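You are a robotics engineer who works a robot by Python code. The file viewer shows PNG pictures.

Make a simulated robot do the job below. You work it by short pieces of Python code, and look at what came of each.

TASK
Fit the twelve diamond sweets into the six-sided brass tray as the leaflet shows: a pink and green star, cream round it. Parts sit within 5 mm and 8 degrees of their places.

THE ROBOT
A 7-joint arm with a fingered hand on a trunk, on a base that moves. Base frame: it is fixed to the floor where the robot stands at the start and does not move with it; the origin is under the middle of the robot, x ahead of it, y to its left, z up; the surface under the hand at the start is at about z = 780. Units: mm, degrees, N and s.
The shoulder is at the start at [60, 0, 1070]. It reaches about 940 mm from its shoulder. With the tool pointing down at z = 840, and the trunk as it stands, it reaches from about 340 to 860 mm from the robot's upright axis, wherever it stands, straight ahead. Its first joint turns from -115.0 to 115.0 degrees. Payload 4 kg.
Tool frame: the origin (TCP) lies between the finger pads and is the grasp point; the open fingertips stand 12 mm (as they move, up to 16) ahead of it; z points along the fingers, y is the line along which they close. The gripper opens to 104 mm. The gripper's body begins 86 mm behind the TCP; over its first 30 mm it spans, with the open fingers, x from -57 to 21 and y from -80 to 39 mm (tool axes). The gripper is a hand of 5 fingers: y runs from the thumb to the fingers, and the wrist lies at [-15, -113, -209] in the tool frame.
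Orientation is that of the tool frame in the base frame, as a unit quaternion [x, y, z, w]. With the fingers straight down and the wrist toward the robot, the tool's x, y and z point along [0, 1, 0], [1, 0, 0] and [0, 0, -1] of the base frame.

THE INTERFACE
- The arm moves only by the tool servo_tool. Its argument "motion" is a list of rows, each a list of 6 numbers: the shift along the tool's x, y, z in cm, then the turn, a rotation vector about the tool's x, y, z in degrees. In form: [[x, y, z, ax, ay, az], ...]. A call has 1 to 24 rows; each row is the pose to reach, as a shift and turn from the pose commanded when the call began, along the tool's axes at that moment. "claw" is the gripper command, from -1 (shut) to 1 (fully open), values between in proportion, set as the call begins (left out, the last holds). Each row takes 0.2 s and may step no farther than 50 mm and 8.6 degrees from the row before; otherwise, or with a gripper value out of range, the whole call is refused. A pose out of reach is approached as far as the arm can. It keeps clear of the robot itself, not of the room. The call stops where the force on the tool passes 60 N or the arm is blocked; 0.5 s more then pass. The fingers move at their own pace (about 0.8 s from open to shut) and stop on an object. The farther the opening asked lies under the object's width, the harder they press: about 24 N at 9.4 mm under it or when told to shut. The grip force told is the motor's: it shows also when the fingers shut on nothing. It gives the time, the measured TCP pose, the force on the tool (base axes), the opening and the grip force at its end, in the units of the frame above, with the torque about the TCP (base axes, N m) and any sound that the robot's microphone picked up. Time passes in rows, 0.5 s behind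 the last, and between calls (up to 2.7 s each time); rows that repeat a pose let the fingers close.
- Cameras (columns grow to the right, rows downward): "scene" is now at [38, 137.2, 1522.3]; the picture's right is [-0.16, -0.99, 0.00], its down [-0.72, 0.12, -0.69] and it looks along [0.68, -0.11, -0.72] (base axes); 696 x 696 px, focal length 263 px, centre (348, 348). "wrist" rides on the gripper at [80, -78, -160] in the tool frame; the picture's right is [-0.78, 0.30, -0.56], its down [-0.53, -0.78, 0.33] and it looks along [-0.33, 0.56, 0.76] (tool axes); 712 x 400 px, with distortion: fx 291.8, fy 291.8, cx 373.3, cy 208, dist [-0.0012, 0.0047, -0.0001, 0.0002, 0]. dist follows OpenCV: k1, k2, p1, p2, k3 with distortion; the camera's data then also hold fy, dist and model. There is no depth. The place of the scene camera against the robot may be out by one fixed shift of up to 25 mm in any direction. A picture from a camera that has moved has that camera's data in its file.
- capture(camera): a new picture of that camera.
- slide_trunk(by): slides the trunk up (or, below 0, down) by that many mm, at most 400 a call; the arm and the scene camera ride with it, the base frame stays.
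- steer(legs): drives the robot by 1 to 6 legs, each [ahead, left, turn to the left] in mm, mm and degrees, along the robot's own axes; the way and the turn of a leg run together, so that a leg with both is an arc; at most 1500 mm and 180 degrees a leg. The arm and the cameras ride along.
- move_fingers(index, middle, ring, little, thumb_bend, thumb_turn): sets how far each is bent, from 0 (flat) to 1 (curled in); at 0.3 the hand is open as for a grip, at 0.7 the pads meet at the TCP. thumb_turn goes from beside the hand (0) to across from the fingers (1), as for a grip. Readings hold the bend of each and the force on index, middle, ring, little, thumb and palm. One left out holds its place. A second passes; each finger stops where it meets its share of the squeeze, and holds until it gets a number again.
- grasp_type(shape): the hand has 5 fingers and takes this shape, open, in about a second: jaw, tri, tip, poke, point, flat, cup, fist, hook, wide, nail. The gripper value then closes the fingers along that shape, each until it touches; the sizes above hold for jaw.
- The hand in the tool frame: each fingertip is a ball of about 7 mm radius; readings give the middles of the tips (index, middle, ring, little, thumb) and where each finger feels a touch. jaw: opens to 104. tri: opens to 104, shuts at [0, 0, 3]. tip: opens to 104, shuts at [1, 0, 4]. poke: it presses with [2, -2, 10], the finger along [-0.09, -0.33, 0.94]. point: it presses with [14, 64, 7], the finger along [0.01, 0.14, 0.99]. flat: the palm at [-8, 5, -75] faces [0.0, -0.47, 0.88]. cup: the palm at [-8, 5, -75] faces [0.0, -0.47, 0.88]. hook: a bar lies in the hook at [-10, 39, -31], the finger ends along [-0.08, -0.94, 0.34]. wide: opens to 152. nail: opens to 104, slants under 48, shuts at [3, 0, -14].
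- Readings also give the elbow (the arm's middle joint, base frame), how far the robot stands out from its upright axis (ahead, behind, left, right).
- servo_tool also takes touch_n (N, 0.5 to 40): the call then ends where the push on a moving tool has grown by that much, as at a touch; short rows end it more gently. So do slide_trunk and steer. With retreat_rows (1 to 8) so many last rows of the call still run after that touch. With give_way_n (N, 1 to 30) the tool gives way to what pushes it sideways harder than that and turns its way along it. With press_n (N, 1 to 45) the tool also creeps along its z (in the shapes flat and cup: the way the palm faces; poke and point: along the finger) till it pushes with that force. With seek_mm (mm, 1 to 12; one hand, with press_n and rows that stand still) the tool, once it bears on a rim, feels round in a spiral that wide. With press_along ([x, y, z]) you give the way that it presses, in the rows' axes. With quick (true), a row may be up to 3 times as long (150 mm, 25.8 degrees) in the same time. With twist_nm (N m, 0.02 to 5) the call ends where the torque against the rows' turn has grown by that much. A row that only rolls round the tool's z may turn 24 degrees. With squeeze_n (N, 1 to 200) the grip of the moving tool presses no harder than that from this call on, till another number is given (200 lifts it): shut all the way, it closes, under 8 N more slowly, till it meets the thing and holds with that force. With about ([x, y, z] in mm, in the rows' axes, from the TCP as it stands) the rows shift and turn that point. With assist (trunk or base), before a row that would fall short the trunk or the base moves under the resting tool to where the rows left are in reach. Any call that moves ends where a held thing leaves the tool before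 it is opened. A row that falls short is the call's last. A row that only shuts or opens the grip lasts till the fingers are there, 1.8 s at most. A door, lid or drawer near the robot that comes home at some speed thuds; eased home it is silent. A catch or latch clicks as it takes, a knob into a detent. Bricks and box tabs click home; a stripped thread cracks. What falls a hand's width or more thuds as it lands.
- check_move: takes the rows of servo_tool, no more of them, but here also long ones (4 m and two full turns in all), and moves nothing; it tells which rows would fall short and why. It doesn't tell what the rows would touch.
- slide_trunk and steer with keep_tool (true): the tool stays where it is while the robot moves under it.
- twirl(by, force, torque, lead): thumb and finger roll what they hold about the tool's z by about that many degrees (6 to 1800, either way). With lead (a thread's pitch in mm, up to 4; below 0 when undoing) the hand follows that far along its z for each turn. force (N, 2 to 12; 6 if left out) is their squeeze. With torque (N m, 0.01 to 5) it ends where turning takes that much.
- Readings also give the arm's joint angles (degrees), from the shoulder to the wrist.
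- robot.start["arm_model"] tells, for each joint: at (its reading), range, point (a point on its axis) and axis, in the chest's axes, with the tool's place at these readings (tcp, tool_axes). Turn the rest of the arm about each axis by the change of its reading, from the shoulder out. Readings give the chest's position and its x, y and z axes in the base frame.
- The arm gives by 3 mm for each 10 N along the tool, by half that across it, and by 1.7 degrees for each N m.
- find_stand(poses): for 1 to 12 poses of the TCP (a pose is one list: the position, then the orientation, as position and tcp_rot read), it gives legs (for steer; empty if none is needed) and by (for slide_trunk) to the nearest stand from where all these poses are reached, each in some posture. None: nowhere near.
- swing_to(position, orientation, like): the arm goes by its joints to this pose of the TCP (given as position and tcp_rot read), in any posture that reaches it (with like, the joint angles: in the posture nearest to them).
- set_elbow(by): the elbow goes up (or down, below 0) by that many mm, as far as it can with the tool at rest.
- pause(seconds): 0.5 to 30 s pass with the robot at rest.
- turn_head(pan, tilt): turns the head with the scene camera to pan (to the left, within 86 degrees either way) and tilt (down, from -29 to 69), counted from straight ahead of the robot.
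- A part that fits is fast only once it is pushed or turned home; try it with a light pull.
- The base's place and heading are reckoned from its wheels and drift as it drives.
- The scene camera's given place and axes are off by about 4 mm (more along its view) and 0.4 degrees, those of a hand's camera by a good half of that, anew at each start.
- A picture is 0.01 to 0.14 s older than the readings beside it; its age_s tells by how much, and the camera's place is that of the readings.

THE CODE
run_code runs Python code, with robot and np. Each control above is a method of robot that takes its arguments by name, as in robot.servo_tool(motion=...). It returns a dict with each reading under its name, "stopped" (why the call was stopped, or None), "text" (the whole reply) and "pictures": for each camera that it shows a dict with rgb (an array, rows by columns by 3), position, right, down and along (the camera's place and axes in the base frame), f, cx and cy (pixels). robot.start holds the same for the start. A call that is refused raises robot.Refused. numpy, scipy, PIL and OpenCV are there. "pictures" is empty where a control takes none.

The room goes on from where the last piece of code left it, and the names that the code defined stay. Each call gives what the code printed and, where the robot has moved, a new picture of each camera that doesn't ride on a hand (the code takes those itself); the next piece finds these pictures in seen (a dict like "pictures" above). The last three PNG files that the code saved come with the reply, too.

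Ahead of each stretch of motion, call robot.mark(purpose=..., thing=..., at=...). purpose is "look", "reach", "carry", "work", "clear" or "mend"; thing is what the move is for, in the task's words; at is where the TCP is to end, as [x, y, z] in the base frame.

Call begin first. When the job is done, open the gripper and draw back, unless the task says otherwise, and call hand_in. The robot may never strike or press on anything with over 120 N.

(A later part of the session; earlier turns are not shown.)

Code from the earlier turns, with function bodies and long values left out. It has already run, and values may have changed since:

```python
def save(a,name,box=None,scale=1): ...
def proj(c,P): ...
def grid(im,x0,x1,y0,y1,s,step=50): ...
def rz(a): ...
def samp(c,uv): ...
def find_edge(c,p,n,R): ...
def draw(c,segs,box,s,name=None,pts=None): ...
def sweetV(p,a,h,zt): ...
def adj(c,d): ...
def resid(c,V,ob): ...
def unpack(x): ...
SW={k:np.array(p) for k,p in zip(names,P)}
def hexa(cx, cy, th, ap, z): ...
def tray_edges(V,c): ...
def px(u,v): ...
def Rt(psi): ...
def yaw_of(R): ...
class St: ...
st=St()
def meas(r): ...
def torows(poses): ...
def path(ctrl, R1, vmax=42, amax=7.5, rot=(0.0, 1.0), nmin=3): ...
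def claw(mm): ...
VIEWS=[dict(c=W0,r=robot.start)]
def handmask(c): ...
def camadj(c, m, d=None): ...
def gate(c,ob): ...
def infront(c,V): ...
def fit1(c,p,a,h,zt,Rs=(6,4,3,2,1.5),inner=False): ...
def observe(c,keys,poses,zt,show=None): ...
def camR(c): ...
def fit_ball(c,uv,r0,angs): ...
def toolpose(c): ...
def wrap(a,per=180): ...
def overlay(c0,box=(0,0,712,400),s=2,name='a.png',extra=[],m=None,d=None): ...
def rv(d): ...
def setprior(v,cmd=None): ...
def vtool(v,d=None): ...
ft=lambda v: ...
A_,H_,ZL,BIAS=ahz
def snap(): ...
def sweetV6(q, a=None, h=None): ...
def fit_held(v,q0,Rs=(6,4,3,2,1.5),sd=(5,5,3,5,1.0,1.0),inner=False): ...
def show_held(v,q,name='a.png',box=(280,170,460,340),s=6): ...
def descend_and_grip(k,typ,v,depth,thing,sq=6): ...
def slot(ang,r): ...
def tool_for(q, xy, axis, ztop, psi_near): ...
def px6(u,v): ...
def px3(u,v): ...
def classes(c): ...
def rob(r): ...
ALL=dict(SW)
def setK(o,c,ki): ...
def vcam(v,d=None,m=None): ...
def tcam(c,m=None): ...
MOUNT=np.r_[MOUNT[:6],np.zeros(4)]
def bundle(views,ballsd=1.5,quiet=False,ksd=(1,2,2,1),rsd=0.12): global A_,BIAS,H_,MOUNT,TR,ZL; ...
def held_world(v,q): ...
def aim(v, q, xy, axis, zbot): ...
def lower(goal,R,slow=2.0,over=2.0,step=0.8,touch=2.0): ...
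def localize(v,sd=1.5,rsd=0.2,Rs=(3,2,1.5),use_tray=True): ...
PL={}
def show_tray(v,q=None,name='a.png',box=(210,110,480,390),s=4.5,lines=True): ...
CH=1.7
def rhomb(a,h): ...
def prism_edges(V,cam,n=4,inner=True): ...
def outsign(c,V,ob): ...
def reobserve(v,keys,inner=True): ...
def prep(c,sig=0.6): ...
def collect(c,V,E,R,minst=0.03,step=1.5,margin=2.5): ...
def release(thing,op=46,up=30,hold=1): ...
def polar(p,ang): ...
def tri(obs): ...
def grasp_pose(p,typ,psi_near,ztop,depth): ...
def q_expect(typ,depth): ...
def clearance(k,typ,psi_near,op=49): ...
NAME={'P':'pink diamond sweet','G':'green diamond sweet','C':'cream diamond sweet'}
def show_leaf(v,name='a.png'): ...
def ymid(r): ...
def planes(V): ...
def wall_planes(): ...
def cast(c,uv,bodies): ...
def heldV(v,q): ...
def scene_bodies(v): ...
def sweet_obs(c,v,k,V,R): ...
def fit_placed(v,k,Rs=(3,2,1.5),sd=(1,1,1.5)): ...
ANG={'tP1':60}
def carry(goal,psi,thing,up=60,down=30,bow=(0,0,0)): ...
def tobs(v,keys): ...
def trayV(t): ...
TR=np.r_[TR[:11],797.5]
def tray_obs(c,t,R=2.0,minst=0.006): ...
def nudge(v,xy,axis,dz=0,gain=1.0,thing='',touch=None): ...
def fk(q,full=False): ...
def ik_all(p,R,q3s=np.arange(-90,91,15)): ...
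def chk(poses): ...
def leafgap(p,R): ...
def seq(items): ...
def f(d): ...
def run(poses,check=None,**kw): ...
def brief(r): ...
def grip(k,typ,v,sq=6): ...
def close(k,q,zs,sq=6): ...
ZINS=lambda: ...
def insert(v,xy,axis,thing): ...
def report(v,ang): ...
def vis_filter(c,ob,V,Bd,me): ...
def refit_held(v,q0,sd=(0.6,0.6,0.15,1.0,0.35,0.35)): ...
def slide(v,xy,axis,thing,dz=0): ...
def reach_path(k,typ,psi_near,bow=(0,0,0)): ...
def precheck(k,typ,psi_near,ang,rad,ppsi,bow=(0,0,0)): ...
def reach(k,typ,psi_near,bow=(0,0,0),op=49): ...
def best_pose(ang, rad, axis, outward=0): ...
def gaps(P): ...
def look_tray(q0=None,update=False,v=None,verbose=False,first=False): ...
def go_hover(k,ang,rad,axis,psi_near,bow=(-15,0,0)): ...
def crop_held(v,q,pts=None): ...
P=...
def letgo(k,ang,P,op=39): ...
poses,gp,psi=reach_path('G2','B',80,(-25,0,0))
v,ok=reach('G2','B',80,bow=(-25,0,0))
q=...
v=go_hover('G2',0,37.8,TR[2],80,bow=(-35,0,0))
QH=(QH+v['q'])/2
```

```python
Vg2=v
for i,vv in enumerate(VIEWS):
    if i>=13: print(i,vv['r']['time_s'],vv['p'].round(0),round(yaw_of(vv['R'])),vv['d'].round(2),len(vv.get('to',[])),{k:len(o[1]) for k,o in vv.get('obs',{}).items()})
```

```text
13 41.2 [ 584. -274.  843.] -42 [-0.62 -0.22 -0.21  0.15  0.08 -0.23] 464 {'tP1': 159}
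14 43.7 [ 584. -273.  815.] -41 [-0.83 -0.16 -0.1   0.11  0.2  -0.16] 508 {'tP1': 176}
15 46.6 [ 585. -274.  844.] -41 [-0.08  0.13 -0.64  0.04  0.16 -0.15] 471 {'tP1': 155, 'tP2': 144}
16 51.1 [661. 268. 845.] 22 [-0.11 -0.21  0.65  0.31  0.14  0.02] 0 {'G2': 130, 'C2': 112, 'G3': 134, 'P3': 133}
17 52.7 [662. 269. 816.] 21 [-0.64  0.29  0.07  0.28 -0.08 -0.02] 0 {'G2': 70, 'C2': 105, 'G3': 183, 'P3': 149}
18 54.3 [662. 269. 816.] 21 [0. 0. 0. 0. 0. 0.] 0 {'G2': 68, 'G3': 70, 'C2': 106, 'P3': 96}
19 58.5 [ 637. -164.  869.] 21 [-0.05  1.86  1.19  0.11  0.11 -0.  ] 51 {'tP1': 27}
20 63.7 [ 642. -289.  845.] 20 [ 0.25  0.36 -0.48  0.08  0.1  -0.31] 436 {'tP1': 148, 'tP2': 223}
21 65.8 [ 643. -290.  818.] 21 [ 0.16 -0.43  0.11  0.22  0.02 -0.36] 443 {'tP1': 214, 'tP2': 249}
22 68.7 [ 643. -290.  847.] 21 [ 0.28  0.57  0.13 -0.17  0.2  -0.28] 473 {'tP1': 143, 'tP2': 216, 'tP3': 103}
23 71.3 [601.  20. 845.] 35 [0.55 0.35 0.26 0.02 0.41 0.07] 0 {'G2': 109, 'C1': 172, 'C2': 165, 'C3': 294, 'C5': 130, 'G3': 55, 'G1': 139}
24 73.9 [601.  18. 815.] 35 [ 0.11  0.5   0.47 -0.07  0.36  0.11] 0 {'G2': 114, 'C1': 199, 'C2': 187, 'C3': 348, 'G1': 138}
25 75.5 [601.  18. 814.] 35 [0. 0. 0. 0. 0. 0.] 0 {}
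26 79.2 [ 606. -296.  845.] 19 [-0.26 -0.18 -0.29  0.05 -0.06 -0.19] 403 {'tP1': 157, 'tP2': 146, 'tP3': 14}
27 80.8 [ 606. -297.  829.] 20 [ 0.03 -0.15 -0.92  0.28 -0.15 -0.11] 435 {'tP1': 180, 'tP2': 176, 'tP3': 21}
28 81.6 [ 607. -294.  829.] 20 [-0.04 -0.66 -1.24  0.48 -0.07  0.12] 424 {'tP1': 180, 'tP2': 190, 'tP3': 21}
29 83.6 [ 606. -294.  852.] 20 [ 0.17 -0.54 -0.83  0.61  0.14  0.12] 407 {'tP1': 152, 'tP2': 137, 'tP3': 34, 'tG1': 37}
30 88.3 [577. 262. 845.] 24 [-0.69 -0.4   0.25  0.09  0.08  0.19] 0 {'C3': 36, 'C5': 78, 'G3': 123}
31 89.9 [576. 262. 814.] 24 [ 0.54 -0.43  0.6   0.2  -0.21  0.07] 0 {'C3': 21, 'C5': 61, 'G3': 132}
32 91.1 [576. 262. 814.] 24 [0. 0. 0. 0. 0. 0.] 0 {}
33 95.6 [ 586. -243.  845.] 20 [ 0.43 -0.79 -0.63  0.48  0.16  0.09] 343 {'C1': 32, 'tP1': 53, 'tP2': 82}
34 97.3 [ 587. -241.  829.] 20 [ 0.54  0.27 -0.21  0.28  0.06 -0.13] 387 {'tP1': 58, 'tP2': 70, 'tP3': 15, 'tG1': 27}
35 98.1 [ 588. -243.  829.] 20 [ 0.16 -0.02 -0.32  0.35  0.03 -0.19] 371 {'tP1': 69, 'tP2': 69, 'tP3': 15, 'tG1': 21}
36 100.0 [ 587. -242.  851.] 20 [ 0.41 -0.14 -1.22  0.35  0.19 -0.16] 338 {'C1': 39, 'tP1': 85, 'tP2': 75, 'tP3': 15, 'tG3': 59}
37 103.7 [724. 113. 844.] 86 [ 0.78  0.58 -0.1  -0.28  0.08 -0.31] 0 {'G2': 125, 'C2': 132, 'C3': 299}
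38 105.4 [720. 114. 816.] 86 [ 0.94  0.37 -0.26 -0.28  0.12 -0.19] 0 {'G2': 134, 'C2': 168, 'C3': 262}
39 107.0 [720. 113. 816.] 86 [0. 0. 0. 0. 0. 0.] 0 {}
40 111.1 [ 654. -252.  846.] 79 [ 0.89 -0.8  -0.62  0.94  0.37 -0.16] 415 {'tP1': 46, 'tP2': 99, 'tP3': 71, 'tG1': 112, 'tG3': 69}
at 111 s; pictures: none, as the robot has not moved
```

```python
import time
def epoch(i,k):
    if k=='tP1': return 'tP1a' if i<34 else 'tP1b'
    if k=='tP2': return 'tP2a' if i<28 else ('tP2b' if i<35 else 'tP2c')
    if k=='tP3': return 'tP3a' if i<28 else 'tP3b'
    return k
TV_=[9,13,14,15,20,21,22,26,27,29,33,34,36,40]
for i in TV_:
    vv=VIEWS[i]; src=vv.get('obs',{}) if i>9 else {'tP1':(None,vv['o'].get('tP1',vv['o'].get('tP1a'))[1],None)}
    vv['o']={}
    for k,(V,ob,sg) in src.items():
        if k[0]=='t' and len(ob)>25:
            kk=epoch(i,k); ALL.setdefault(kk,PL[k].copy()); vv['o'][kk]=(None,ob,0)
for i in(23,24,37,38):
    vv=VIEWS[i]; vv.pop('to',None); vv['o']={k:(None,ob,0) for k,(V,ob,sg) in vv['obs'].items()}
def bundle(views,ballsd=1.5,ksd=(1,2,2,1),rsd=0.18,psd=0.7):
    global A_,H_,ZL,BIAS,MOUNT,TR
    ks=sorted({k for v in views for k in v.get('o',{})}); nv=len(views); nt=len(TR)
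    x0=np.concatenate([[A_,H_,ZL,BIAS],MOUNT,TR]+[v['d'] for v in views]+[ALL[k] for k in ks]); o0=14; o1=o0+nt; o2=o1+6*nv; x00=x0.copy()
    def fv(x,iv):
        v=views[iv]; a,h,z,bias=x[:4]; m=x[4:o0]; t=x[o0:o1]; d=x[o1+6*iv:o1+6*iv+6]; P=x[o2:].reshape(-1,3); r=[np.zeros(0)]; b=[]; c=vcam(v,d,m)
        for k,o in v.get('o',{}).items():
            ob=o[1]; r.append((resid(c,sweetV(P[ks.index(k)],a,h,(t[9] if k[0]=='t' else z)+h),ob)+bias*ob[:,7])/(0.55 if k[0]=='t' else 0.45))
        if 'to' in v: r.append(resid(c,trayV(t),v['to'])/0.9)
        for T_,uv in v.get('balls',[]): b+=list((proj(tcam(v['c'],m),T_)-uv)/ballsd)
        if 'contact' in v:
            p,R=vtool(v,d); b.append(((p+R@v['contact'][0])[2]-v['contact'][1]-z-h-CH)/1.2)
        return np.r_[rob(np.concatenate(r)),b,d[:3]/psd,d[3:]/rsd]
    x=x0.copy()
    for itn in range(8):
        Hm=np.zeros((len(x),len(x))); g=np.zeros(len(x)); cost=0
        for iv,v in enumerate(views):
            r0=fv(x,iv); idx=list(range(o1))+list(range(o1+6*iv,o1+6*iv+6))+[o2+3*ks.index(k)+j for k in v.get('o',{}) for j in range(3)]
            J=np.zeros((len(r0),len(idx)))
            for n,j in enumerate(idx):
                xx=x.copy(); xx[j]+=1e-4; J[:,n]=(fv(xx,iv)-r0)/1e-4
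            Hm[np.ix_(idx,idx)]+=J.T@J; g[idx]+=J.T@r0; cost+=r0@r0/2
        w=np.zeros(len(x)); w[3]=1/0.5; w[4:7]=1/2.5; w[7:10]=1/0.25; w[10:14]=1/np.array(ksd); Hm+=np.diag(w*w); g+=w*w*x
        w2=np.zeros(len(x)); w2[o2:]=0.5; Hm+=np.diag(w2*w2); g+=w2*w2*(x-x00)
        x=x-0.8*np.linalg.solve(Hm+1e-6*np.eye(len(x)),g)
    sd=np.sqrt(np.diag(np.linalg.inv(Hm)))
    A_,H_,ZL,BIAS=x[:4]; MOUNT=x[4:o0].copy(); TR=x[o0:o1].copy(); D=x[o1:o2].reshape(nv,6)
    for v,d in zip(views,D): v['d']=d.copy()
    for k,p in zip(ks,x[o2:].reshape(-1,3)): ALL[k]=p.copy()
    print('cost',round(cost,1),'a,h,z,bias',x[:4].round(2),'\nmount',MOUNT.round(2),sd[4:o0].round(2)); print('tray',TR.round(2)); print(D.round(2))
MOUNT_old=MOUNT.copy(); TR_old=TR.copy(); print(MOUNT.round(2),TR.round(2),A_,H_,ZL)
VS=[VIEWS[i] for i in sorted([0,1,2,3,4,6,8,10,16,17,23,24,37,38]+TV_)]
t0=time.time(); bundle(VS); print(time.time()-t0)
for k in sorted(ALL):
    if k[0]=='t' and (len(k)==4 or k[1]=='G'): print(k,polar(ALL[k],ANG[k[:3]]))
```

```text
[-0.63  2.56  4.21 -0.34  0.07 -0.15 -0.44 -1.1   0.49 -0.11] [ 614.86 -262.84   19.49   71.9    75.6    78.46   79.03   87.81  786.68  796.13  806.31  796.92] 40.49199064628474 18.91270528391165 794.8544243366065
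cost 2146.9 a,h,z,bias [ 40.44  18.91 793.95  -0.15] 
mount [-0.39  2.85  4.71 -0.3   0.01 -0.11 -0.4  -0.6   0.01 -0.05] [0.39 0.31 0.58 0.05 0.06 0.05 0.09 0.23 0.14 0.05]
tray [ 615.13 -263.52   19.67   73.19   76.11   78.85   79.46   88.33  785.    795.17  804.78  793.94]
[[ 0.84  0.55  0.29 -0.07 -0.03  0.06]
 [ 0.62 -0.01 -0.02 -0.01  0.12 -0.09]
 [ 0.97  0.39  0.1   0.11 -0.05 -0.06]
 [-0.06  0.81  0.01 -0.18 -0.17 -0.01]
 [-0.37  0.53  0.05 -0.19 -0.15 -0.  ]
 [ 0.64 -0.41 -0.39 -0.15  0.37  0.08]
 [ 0.87 -0.37  0.1  -0.2   0.34  0.14]
 [-0.45 -0.03 -0.32 -0.29  0.24  0.34]
 [-0.19  0.42  0.65 -0.16 -0.06  0.16]
 [-0.4  -0.22  0.2   0.07 -0.04  0.  ]
 [-0.91 -0.24 -0.23  0.12  0.02 -0.04]
 [-0.09 -0.03 -0.56  0.02  0.03  0.1 ]
 [-0.53 -0.91  0.41  0.38  0.08  0.25]
 [-1.06 -0.39 -0.17  0.33 -0.08  0.19]
 [ 0.45  0.72  0.08 -0.26  0.21 -0.13]
 [ 0.33 -0.18  0.44 -0.14  0.15 -0.18]
 [ 0.28  0.5   0.45 -0.2   0.23 -0.17]
 [ 0.33  0.49  0.11 -0.01  0.28  0.07]
 [-0.1   0.69  0.23 -0.11  0.19  0.09]
 [-0.45 -0.3   0.37 -0.05  0.03 -0.11]
 [-0.26 -0.3  -0.22  0.11 -0.04 -0.07]
 [-0.38 -0.14 -0.26  0.2   0.01 -0.17]
 [-0.19 -0.51 -0.5   0.18 -0.17 -0.02]
 [ 0.06  0.44 -0.21  0.05 -0.15 -0.11]
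 [-0.44 -0.19 -0.95  0.22 -0.11  0.02]
 [ 0.49  0.58 -0.06 -0.2  -0.03 -0.25]
 [ 0.57  0.08  0.46 -0.38 -0.17 -0.23]
 [ 0.33 -0.71  0.1   0.42  0.3   0.13]]
18.264893770217896
tG1 [34.58 -1.1   0.85]
tG3 [37.47  0.14  0.29]
tP1a [36.39 -0.22 -0.33]
tP1b [36.46 -0.05 -0.12]
tP2a [35.88 -0.29  0.53]
tP2b [35.93 -1.05  0.64]
tP2c [36.46 -0.56  0.66]
tP3a [35.95 -0.3   0.64]
tP3b [36.07 -0.38  0.58]
at 111 s; pictures: none, as the robot has not moved
```

```python
PL.update(tP1=ALL['tP1b'].copy(),tP2=ALL['tP2c'].copy(),tP3=ALL['tP3b'].copy(),tG1=ALL['tG1'].copy(),tG3=ALL['tG3'].copy())
for k in SW: SW[k]=ALL[k].copy()
WALL=72.4
_gaps=gaps
def gaps(P):
    g=_gaps(P); return {k:(round(x+WALL-TR[3],3) if k[0]=='w' else x) for k,x in g.items()}
for k in PL: print(k,polar(PL[k],ANG[k]),gaps(PL[k]))
qa=fit_held(VIEWS[39],np.r_[QH[:2],vtool(VIEWS[38])[0][2]-ZL-H_,QH[3:]],Rs=(3,2,1.5),inner=True,sd=(5,5,0.25,5,0.5,0.5)); print(qa[0].round(2),qa[1:3])
qb=fit_held(Vg2,qa[0],Rs=(3,2,1.5),inner=True,sd=(5,5,0.25,5,0.5,0.5)); print(qb[0].round(2),qb[1:3])
save(np.vstack([crop_held(Vg2,qb[0]),crop_held(VIEWS[39],qa[0])]),'b.png')
Vg2['q']=qb[0]
c=vcam(Vg2); segs=[]
for k,p in PL.items():
    V=sweetV(p,A_,H_,TR[9]+H_); segs+=[(V[i],V[(i+1)%4]) for i in range(4)]
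V=trayV(TR); segs+=[(V[a],V[b]) for a,b,_ in tray_edges(V,c)]
draw(c,segs,(130,140,390,400),5.5,'a.png',pts=np.vstack([o[1][:,3:5] for o in Vg2['o'].values()]));
```

```text
tP1 [36.46 -0.05 -0.12] {'tG3': 1.9, 'w60': np.float64(0.918)}
tP2 [36.46 -0.56  0.66] {'tG1': -0.057, 'tG3': 1.145, 'w180': np.float64(0.92)}
tP3 [36.07 -0.38  0.58] {'tG1': 0.865, 'w300': np.float64(1.313)}
tG1 [34.58 -1.1   0.85] {'tP2': -0.057, 'tP3': 0.865, 'w240': np.float64(2.801)}
tG3 [37.47  0.14  0.29] {'tP1': 1.9, 'tP2': 1.145, 'w120': np.float64(-0.089)}
[  2.55   1.     4.04 -59.79   0.45  -0.45] (93, np.float64(0.10890284681381995))
[  0.87   0.88   3.85 -58.82   0.05   0.09] (87, np.float64(0.2644358801276557))
at 111 s; pictures: b.png, a.png
```

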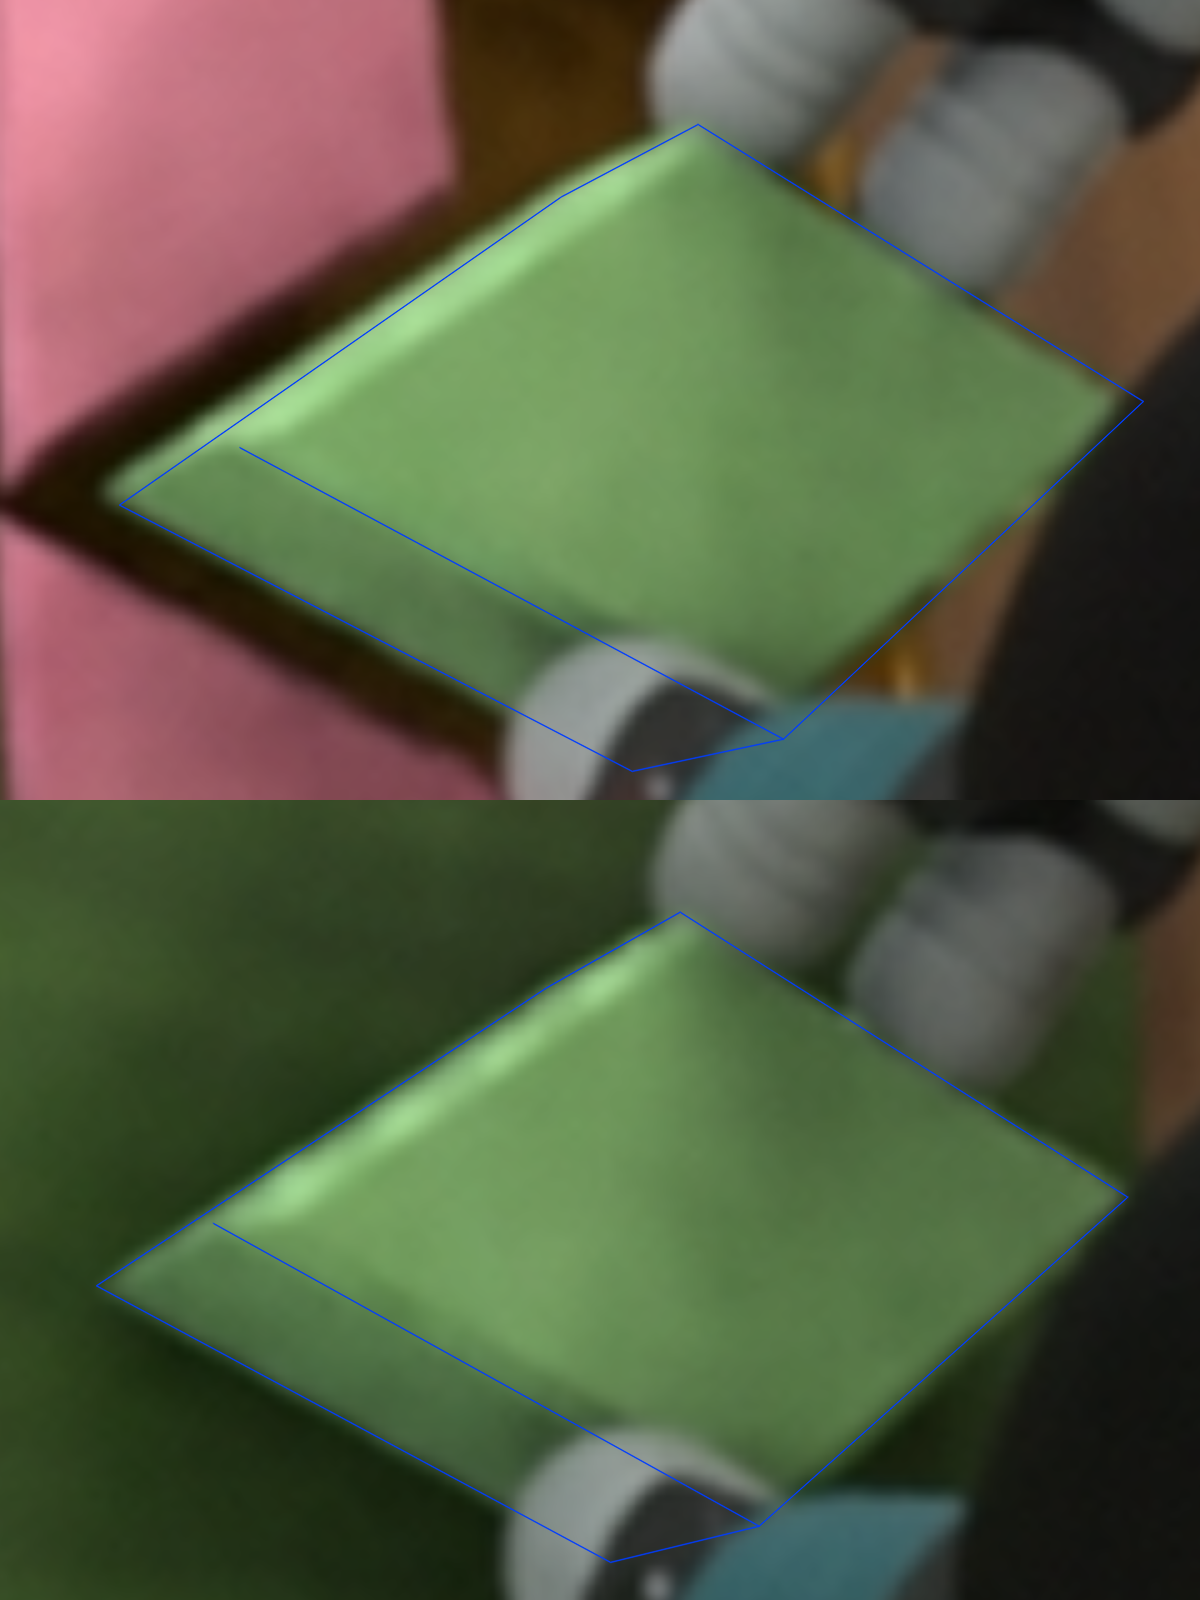

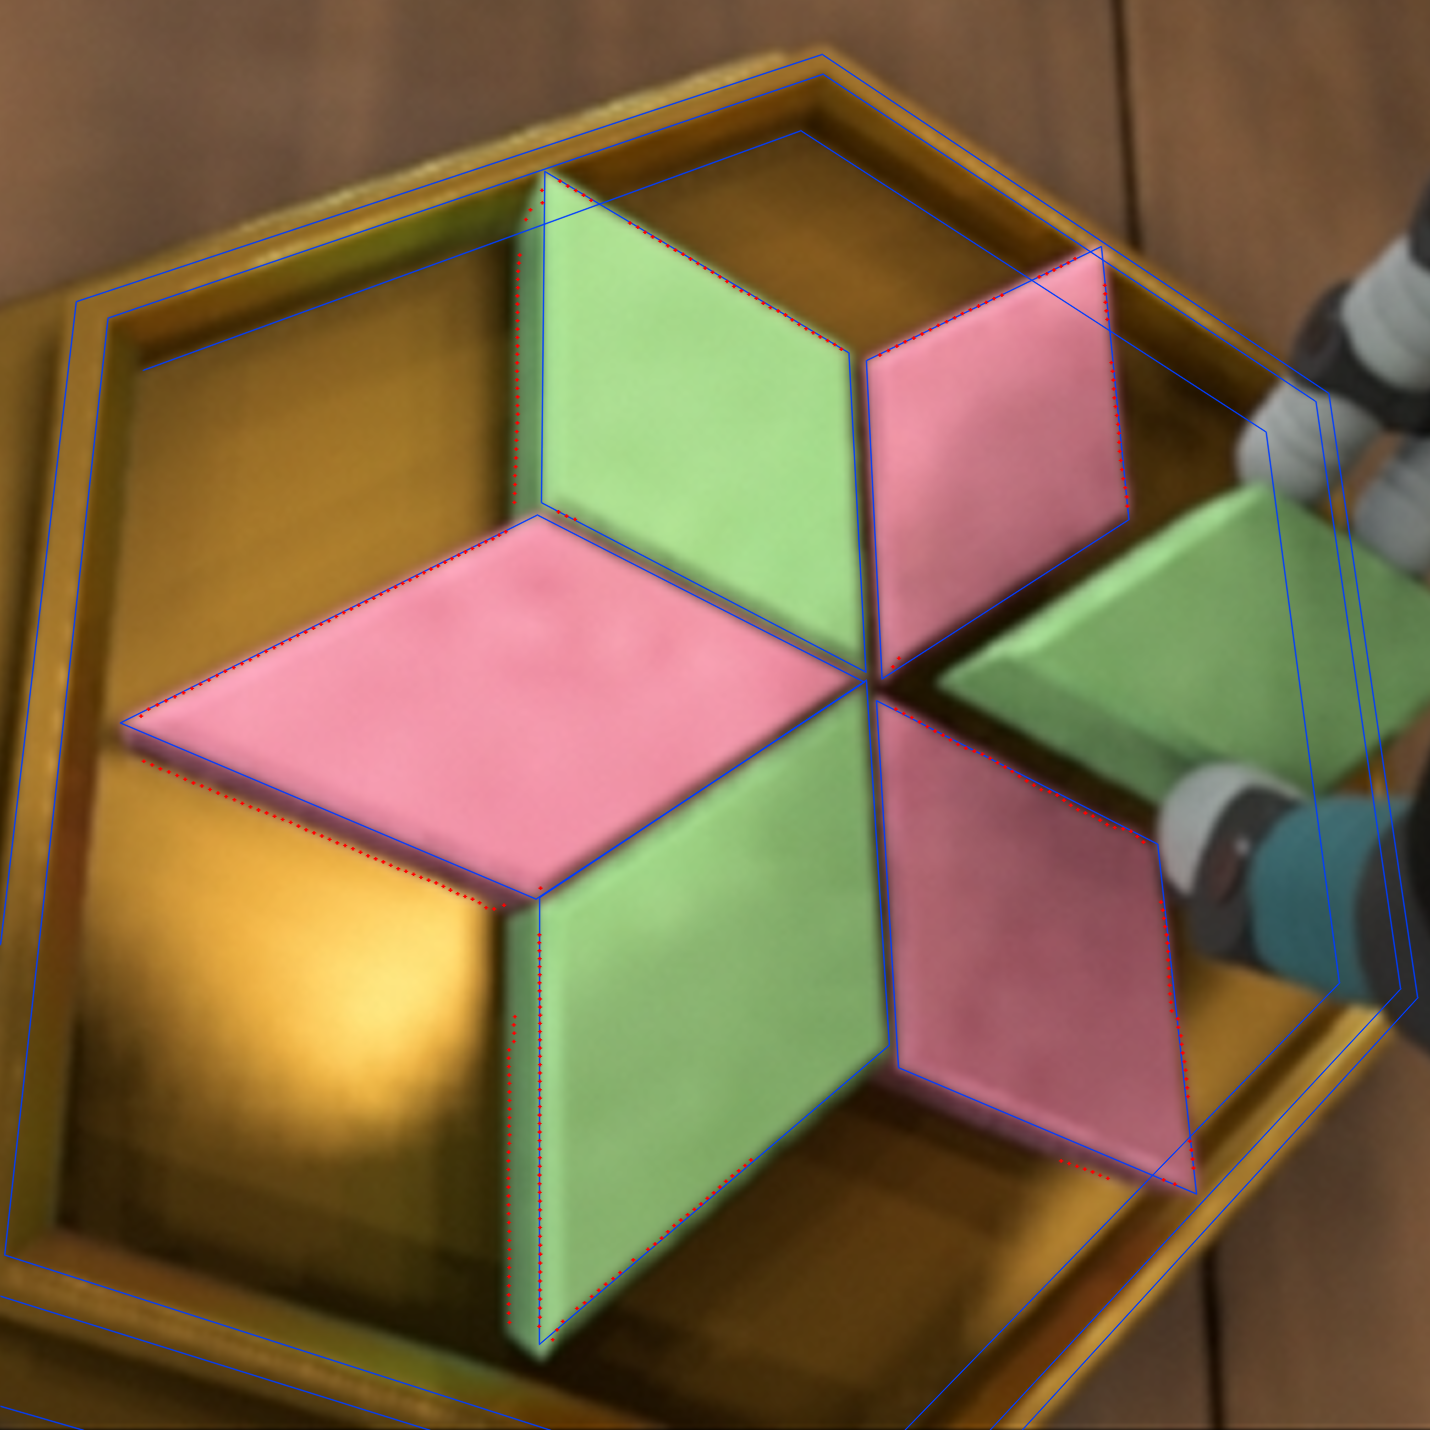

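```python
def from_polar(ang,r,l,a):
    return np.r_[TR[:2]+rz(TR[2]+ang)[:2,:2]@[r,l],TR[2]+ang+a]
PL['tG1']=from_polar(240,35.3,-0.3,0.6); PL['tG3']=from_polar(120,36.9,0.0,0.3)
QH=qa[0].copy(); QH[0]-=0.2; Vg2['q']=QH.copy(); report(Vg2,0)
PB,xy=best_pose(0,36.1,TR[2],1.8)
def look_held(QH,ang):
    v=look_tray(QH); ch=v['q']-QH
    if abs(ch[:2]).max()<1.2: v['q']=QH+0.25*ch
    return v,report(v,ang)
r=insert(Vg2,xy,PB[2],NAME['G'])
v,P=look_held(QH,0)
if not r['stopped'] and abs(vtool(v)[0][2]-ZINS())<2:
    r=slide(v,PB[:2],PB[2],NAME['G']); v,P=look_held(QH,0)
show_tray(v,v['q'],box=(230,130,460,380),s=4); show_tray(v,None,'b.png',box=(230,130,460,380),s=4,lines=False);
```

```text
polar [38.7  -0.83 -0.13] tcp z 846.0 gaps {'tP1': 3.23, 'tP3': 1.857, 'w0': np.float64(-1.323)}
best [36.11 -0.04 -0.02] {'tP1': 1.24, 'tP3': 1.259, 'w0': np.float64(1.266)}
t 113.1 pos [ 654.  -250.6  828.6] yaw 79.1 err [1.5 0.5 0. ] F [0.2, -0.6, 0.4] open 31.1 ff [2.9, 2.2, 5.7] q [36, 83, 23, 20, 12, 90, -111] | stopped stopped in row 6: the force on the tool changed by as much as was asked; the commanded pose now lies on the row's line, as far along as the tool got 
loc [ 0.43 -0.7  -0.87  0.6   0.63  0.13] 415 {'tP1': 45, 'tP2': 154, 'tP3': 45, 'tG1': 194, 'tG3': 104}
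held [  2.     0.81   4.02 -59.21   0.4   -0.51] 47 0.2 change [-0.35 -0.18 -0.01  0.58 -0.05 -0.07]
   tP3 [36.07 -0.38  0.58] -> [35.22  0.79 -1.18] 61 0.69 [0.15 0.09 0.22]
   tG1 [35.3 -0.3  0.6] -> [34.5  -1.02  1.17] 152 0.18 [0.04 0.04 0.11]
polar [38.03  0.05  0.08] tcp z 828.2 gaps {'tP1': 2.107, 'tP3': 2.31, 'w0': np.float64(-0.654)}
at 113 s; pictures: scene, a.png, b.png
```

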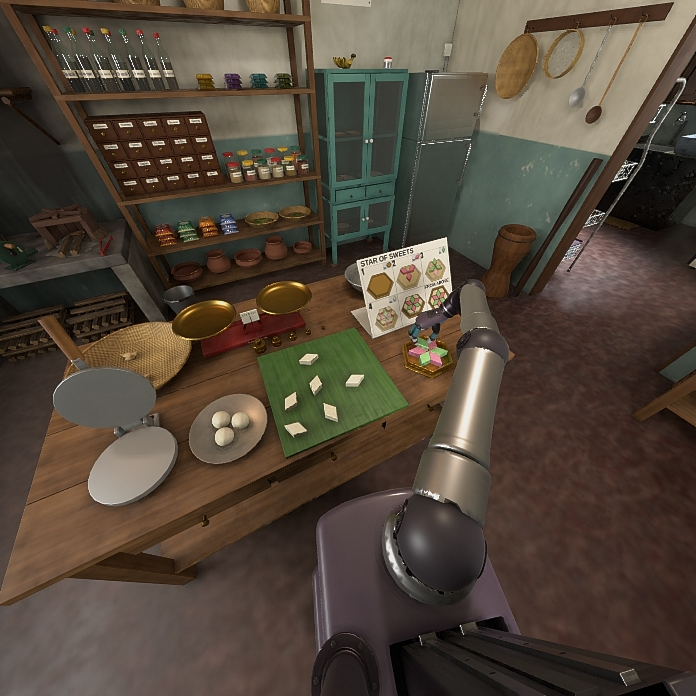

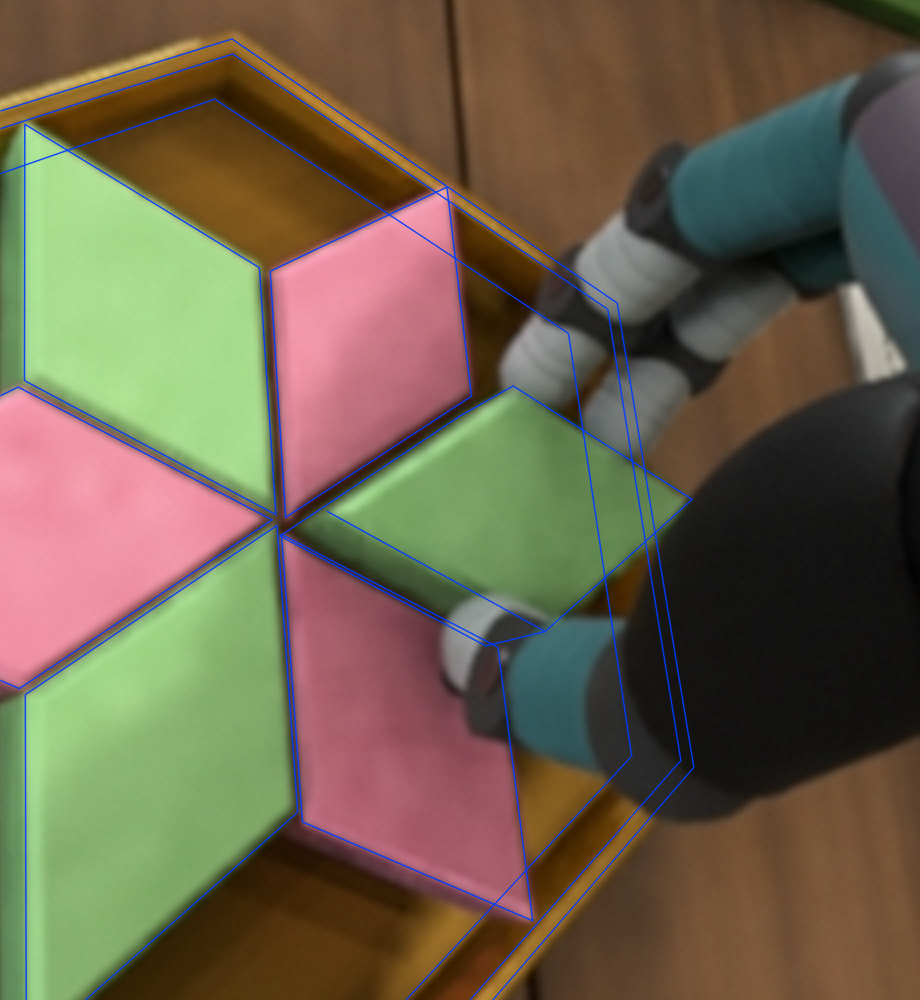

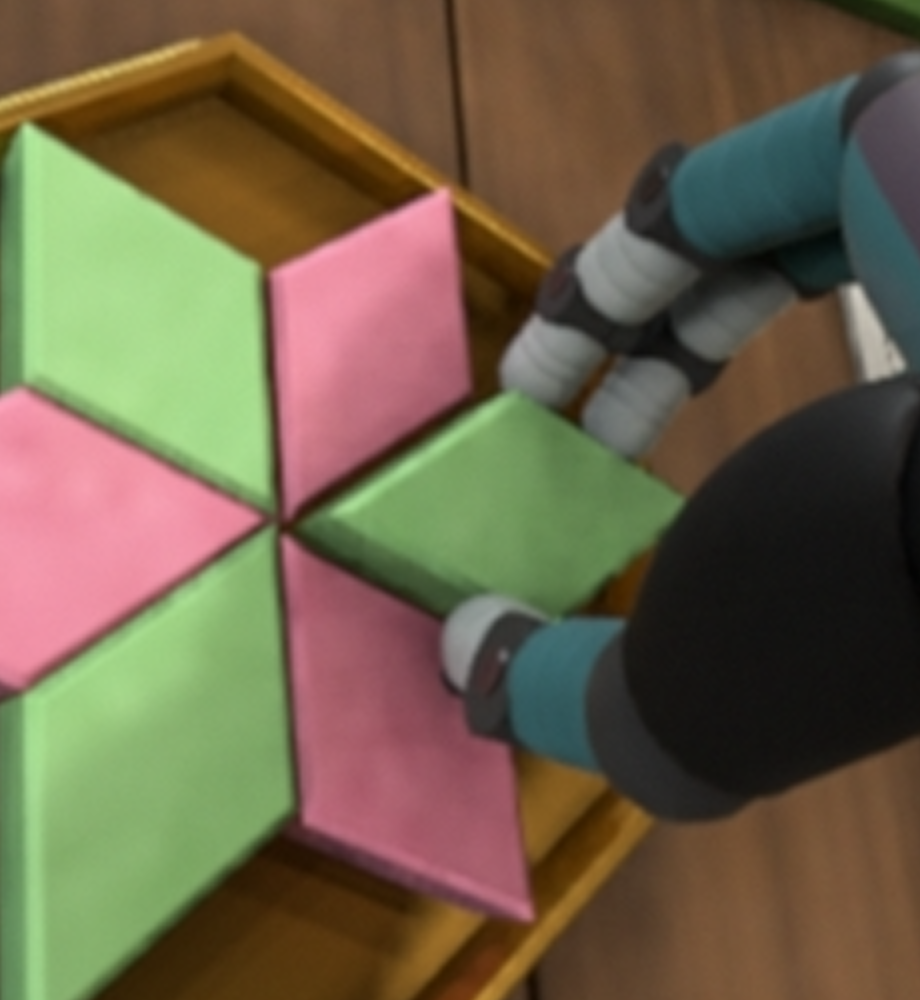

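```python
ZINS=lambda: TR[9]+H_+CH+13.1
r=slide(v,PB[:2],PB[2],NAME['G'],dz=0.8); v,P=look_held(QH,0)
g=gaps(P); good=not r['stopped'] and min(g.values())>-0.3
show_tray(v,None,'b.png',box=(230,130,460,380),s=3,lines=False)
if good: v=letgo('G2',0,P)
```

```text
t 113.9 pos [ 650.7 -251.7  829.4] yaw 79.1 err [-0.   0.1  0. ] F [-0.2, 0.1, 0.6] open 31.1 ff [2.9, 2.3, 5.0] q [36, 83, 23, 21, 12, 90, -111] | stopped None 
loc [ 0.92 -1.4  -0.86  0.66  0.61  0.15] 405 {'tP1': 43, 'tP2': 150, 'tP3': 53, 'tG1': 192, 'tG3': 103}
held [  2.23   0.72   4.03 -59.35   0.4   -0.51] 45 0.21 change [-0.12 -0.28 -0.    0.44 -0.05 -0.06]
   tG1 [35.3 -0.3  0.6] -> [34.45 -0.73  0.3 ] 186 0.32 [0.04 0.05 0.12]
   tG3 [36.9 -0.   0.3] -> [37.37  0.01  0.29] 103 0.14 [0.05 0.06 0.16]
polar [35.51 -0.66  0.02] tcp z 828.8 gaps {'tP1': 1.468, 'tP3': 0.428, 'w0': np.float64(1.869)}
t 116.0 pos [ 648.8 -251.9  850.4] yaw 79.2 err [-1.9 -0.1 -1. ] F [-0.7, 1.0, -0.6] open 38.7 ff [0.0, 0.1, 0.1] q [37, 80, 23, 23, 12, 91, -110] | stopped None 
loc [1.05 0.05 0.04 0.26 0.54 0.09] 450 {'tP1': 43, 'tP2': 91, 'tP3': 33, 'tG1': 139, 'tG3': 65, 'tG2': 29}
   tP1 [36.46 -0.05 -0.12] -> [36.6  -0.19  0.17] 43 0.06 [0.08 0.1  0.29]
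   tP2 [36.46 -0.56  0.66] -> [36.37 -0.43  0.67] 91 0.04 [0.05 0.04 0.13]
   tP3 [36.07 -0.38  0.58] -> [36.64 -0.68  0.87] 35 0.11 [0.12 0.2  0.51]
   tG1 [35.3 -0.3  0.6] -> [34.56 -0.89  1.01] 134 0.23 [0.04 0.05 0.14]
   tG3 [36.9 -0.   0.3] -> [37.44  0.03  0.01] 66 0.1 [0.07 0.07 0.22]
   tG2 [35.51 -0.66  0.02] -> [35.59  1.16  0.51] 34 0.07 [0.14 0.09 0.36]
at 116 s; pictures: scene, b.png, a.png
```

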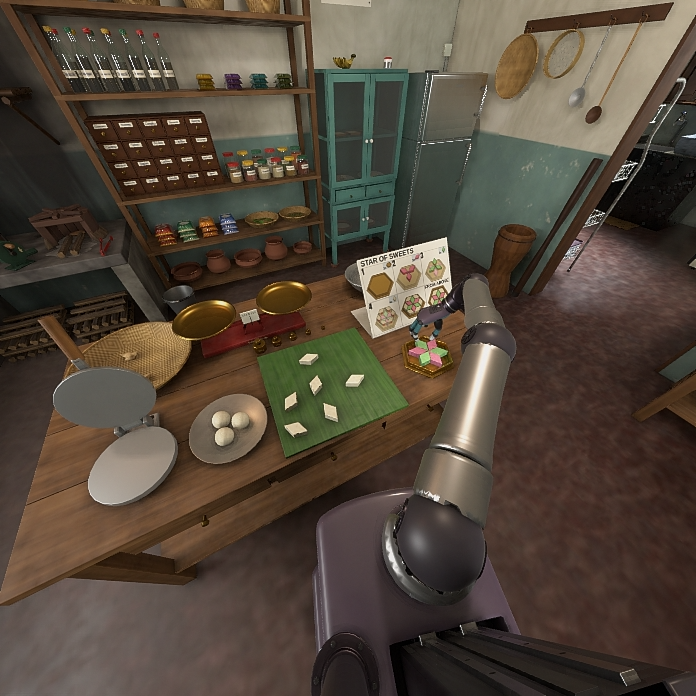

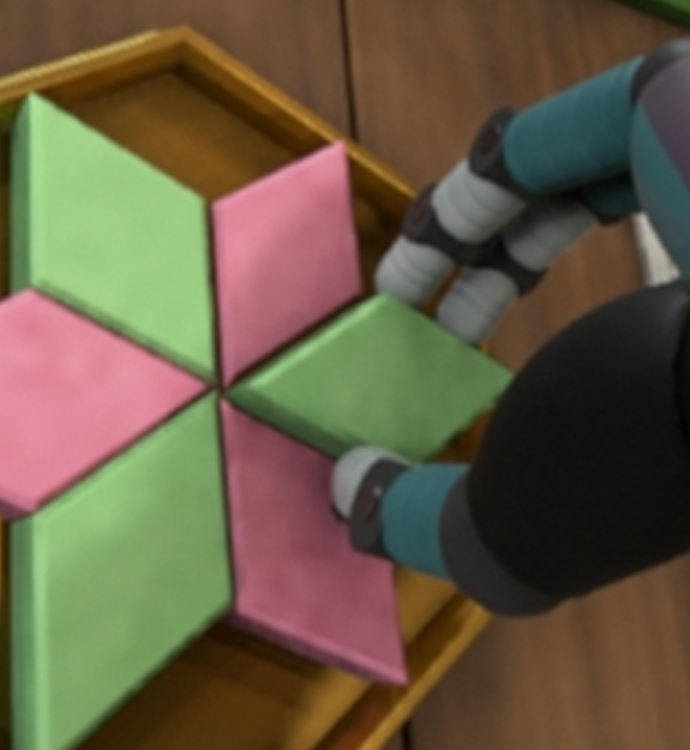

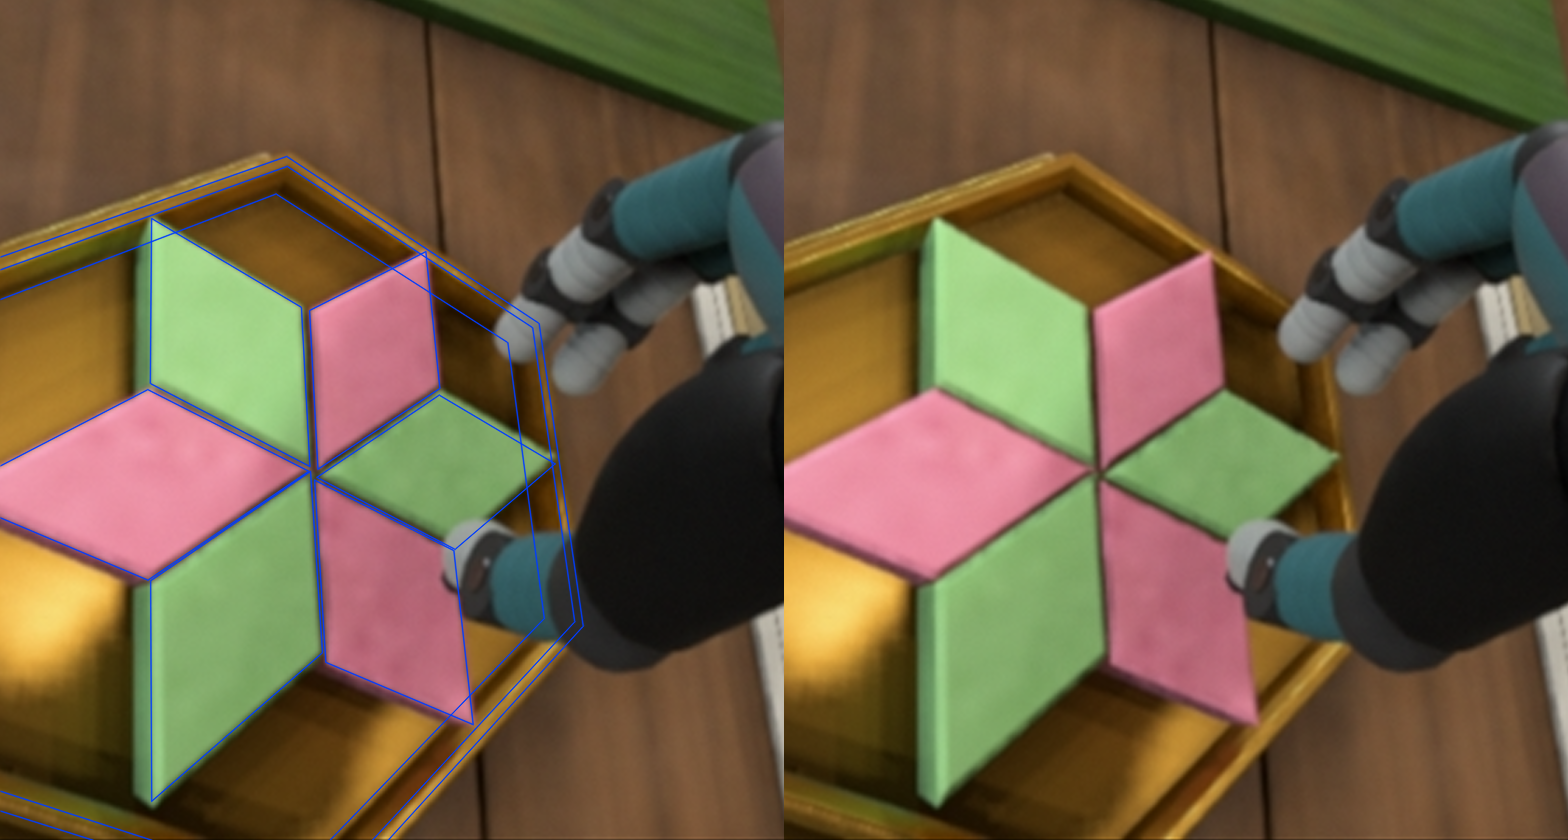

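```python
Vs=v
p,n,e,sd=fit_placed(Vs,'tG2',sd=(1.5,1.5,1.5)); PL['tG2']=from_polar(0,35.7,0.9,0.4)
for k in PL: print(k,polar(PL[k],ANG[k]),gaps(PL[k]))
a=show_tray(Vs,None,None,box=(250,170,400,320),s=5); b=show_tray(Vs,None,None,box=(250,170,400,320),s=5,lines=False); save(np.hstack([a,b]),'a.png')
for ang in range(30,360,60): best_pose(ang,62.4,TR[2]+ang+90)
```

```text
tP1 [36.53 -0.14 -0.03] {'tG3': 1.92, 'tG2': 0.117, 'w60': np.float64(0.847)}
tP2 [36.4  -0.47  0.67] {'tG1': 0.259, 'tG3': 1.116, 'w180': np.float64(0.984)}
tP3 [36.07 -0.38  0.58] {'tG1': 0.626, 'tG2': 1.943, 'w300': np.float64(1.313)}
tG1 [34.78 -0.71  0.87] {'tP2': 0.259, 'tP3': 0.626, 'w240': np.float64(2.605)}
tG3 [37.26  0.03  0.17] {'tP1': 1.92, 'tP2': 1.116, 'w120': np.float64(0.121)}
tG2 [35.7  0.9  0.4] {'tP1': 0.117, 'tP3': 1.943, 'w0': np.float64(1.681)}
best [ 62.66   0.19 -90.  ] {'tP1': 0.74, 'tG2': 0.499, 'w0': np.float64(0.723), 'w60': np.float64(0.531)}
best [ 62.52  -0.22 -90.  ] {'tP1': 0.868, 'tG3': 0.606, 'w60': np.float64(0.631), 'w120': np.float64(0.855)}
best [ 62.67   0.01 -89.89] {'tP2': 0.546, 'tG3': 0.575, 'w120': np.float64(0.563), 'w180': np.float64(0.59)}
best [ 62.38   0.02 -90.  ] {'tP2': 0.878, 'tG1': 0.854, 'w180': np.float64(0.875), 'w240': np.float64(0.855)}
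best [ 62.25  -0.49 -90.  ] {'tP3': 0.673, 'tG1': 1.41, 'w240': np.float64(0.735), 'w300': np.float64(1.23)}
best [ 61.95   0.31 -89.6 ] {'tP3': 0.989, 'tG2': 1.402, 'w0': np.float64(1.014), 'w300': np.float64(1.185)}
at 116 s; pictures: a.png
```

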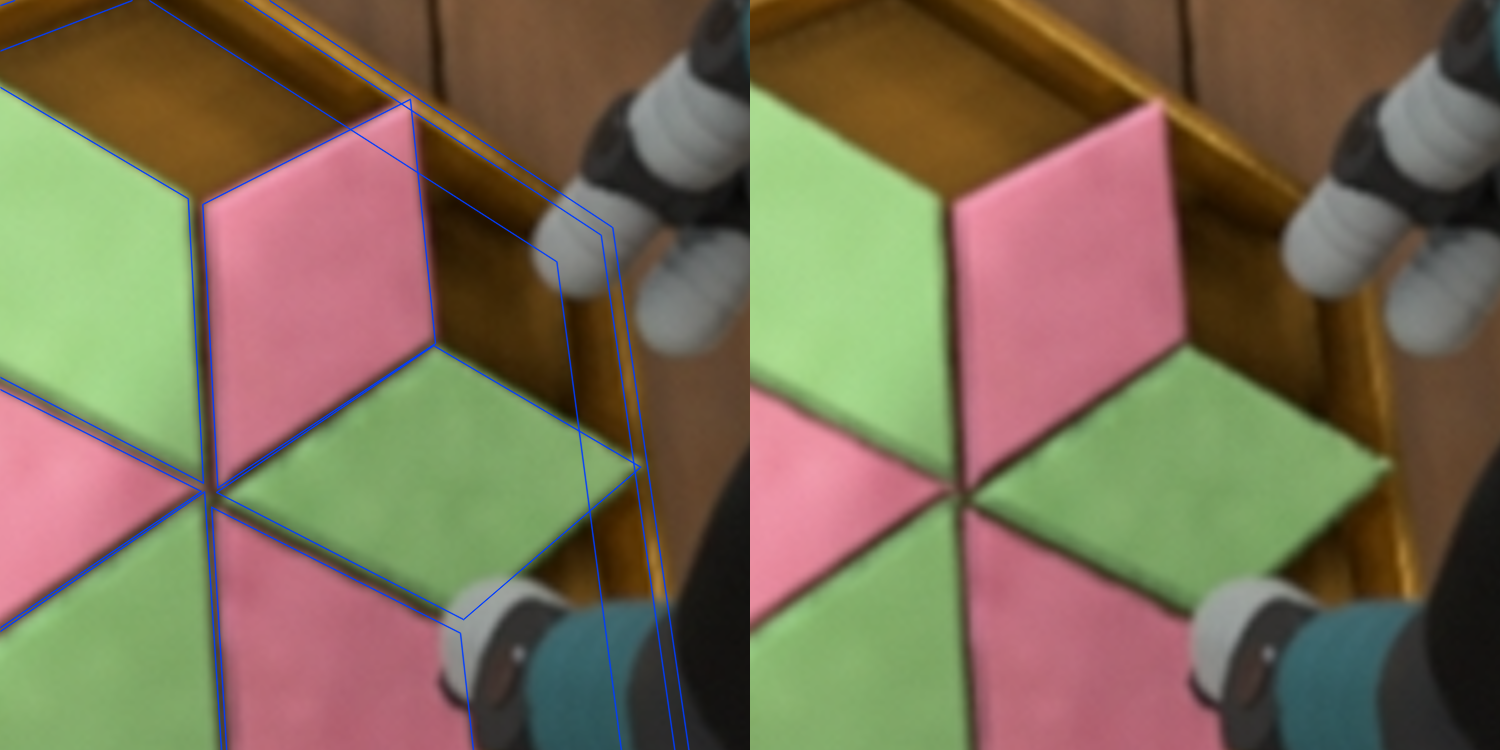

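```python
DEPTH=1.4
def grip(k,typ,v,sq=6):
    gp,psi=grasp_pose(SW[k],typ,yaw_of(st.R),ZL+H_,DEPTH)
    tp,tR=vtool(v); goal=st.p+(gp-tp)-[0,0,0.3]; psi=yaw_of(st.R)+psi-yaw_of(tR)
    robot.mark(purpose='reach',thing=NAME[k[0]],at=[float(x) for x in goal])
    r=run(path([[goal[0],goal[1],(goal[2]+st.p[2])/2+5],goal],Rt(psi),vmax=14),touch_n=5)
    v=snap(); qe=q_expect(typ,DEPTH); q,n,e,sd=fit_held(v,qe,inner=True,sd=(5,5,0.7,5,0.3,0.3)); dq=q-qe
    good=not(r['stopped'] or n<60 or e>0.4 or abs(dq[0])>2.5 or abs(dq[1])>4 or abs(dq[3])>5 or max(r['finger forces'])>1)
    zs=None
    if good:
        loc=localize(v,use_tray=False,sd=0.8); zs=vtool(v)[0][2]-(ZL+H_); print('loc',loc)
    print('before closing',q.round(1),n,round(e,2),'zs',zs)
    if not good or not 0.3<zs<4.2:
        print('NOT closing'); show_held(v,q,'b.png'); return v,None
    return close(k,q,zs,sq)
def grasp_pose(p,typ,psi_near,ztop,depth):
    psi=p[2]-60 if typ=='A' else p[2]+60
    psi=psi_near+wrap(psi-psi_near); R=Rt(psi); sx=3.6 if typ=='A' else -4.0
    return np.array([p[0],p[1],ztop-depth+3.9])+R@[sx,-0.2,0],psi
def q_expect(typ,depth): return np.array([-(3.6 if typ=='A' else -4.0),0.2,3.9-depth,60 if typ=='A' else -60,0,0])
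def pick(k,typ,near,ang,ppsi,bow=(0,0,0)):
    if not precheck(k,typ,near,ang,62.5,ppsi,bow): return None
    v,ok=reach(k,typ,near,bow); show_leaf(v)
    if not ok: return None
    v,q=grip(k,typ,v); return q
q=pick('C4','B',90,90,79.7)
```

```text
14 every row is in reach
t 119.9 pos [436.2 119.1 844.5] yaw 90.3 err [ 0.3  0.  -0.9] F [-1.0, 0.3, -0.1] open 47.2 ff [0.0, 0.0, 0.1] q [30, 43, 38, 112, 22, 33, -109] | stopped None 
loc (array([ 1.18,  0.43, -1.88,  0.18,  0.23, -0.05]), array([0.15, 0.07, 0.23, 0.09, 0.08, 0.06]), 0, {'C4': 130, 'C5': 41, 'C6': 96})
target [-0.23 -0.02 -0.26] 129 0.1 ok True
t 121.6 pos [435.1 118.7 815.3] yaw 89.9 err [ 0.5  0.2 -2. ] F [0.0, -0.3, 1.0] open 47.2 ff [0.0, 0.0, 0.1] q [30, 48, 37, 112, 21, 30, -111] | stopped None 
loc (array([ 1.43,  0.49, -0.56,  0.03,  0.08, -0.16]), array([0.15, 0.09, 0.23, 0.08, 0.11, 0.07]), 0, {'C4': 144, 'C5': 22, 'C6': 103})
before closing [  4.2   0.4   3.5 -59.9   0.4  -0.2] 141 0.17 zs 2.8085101415310874
t 123.2 pos [435.2 118.5 815.4] yaw 89.9 err [ 0.6 -0.  -1.9] F [-0.3, 0.3, -0.1] open 30.7 ff [2.7, 2.6, 5.3] q [30, 48, 37, 112, 21, 30, -111] | stopped None 
held [  5.04   0.59   2.86 -59.79   1.03  -0.62] 95 0.1 finger mid -0.22 ['touch: [[8.7, 17.8, 4.3], [-8.6, 18.0, 4.3], -, -, [0.3, -16.9, 3.2]]']
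at 123 s; pictures: scene, a.png, b.png
```

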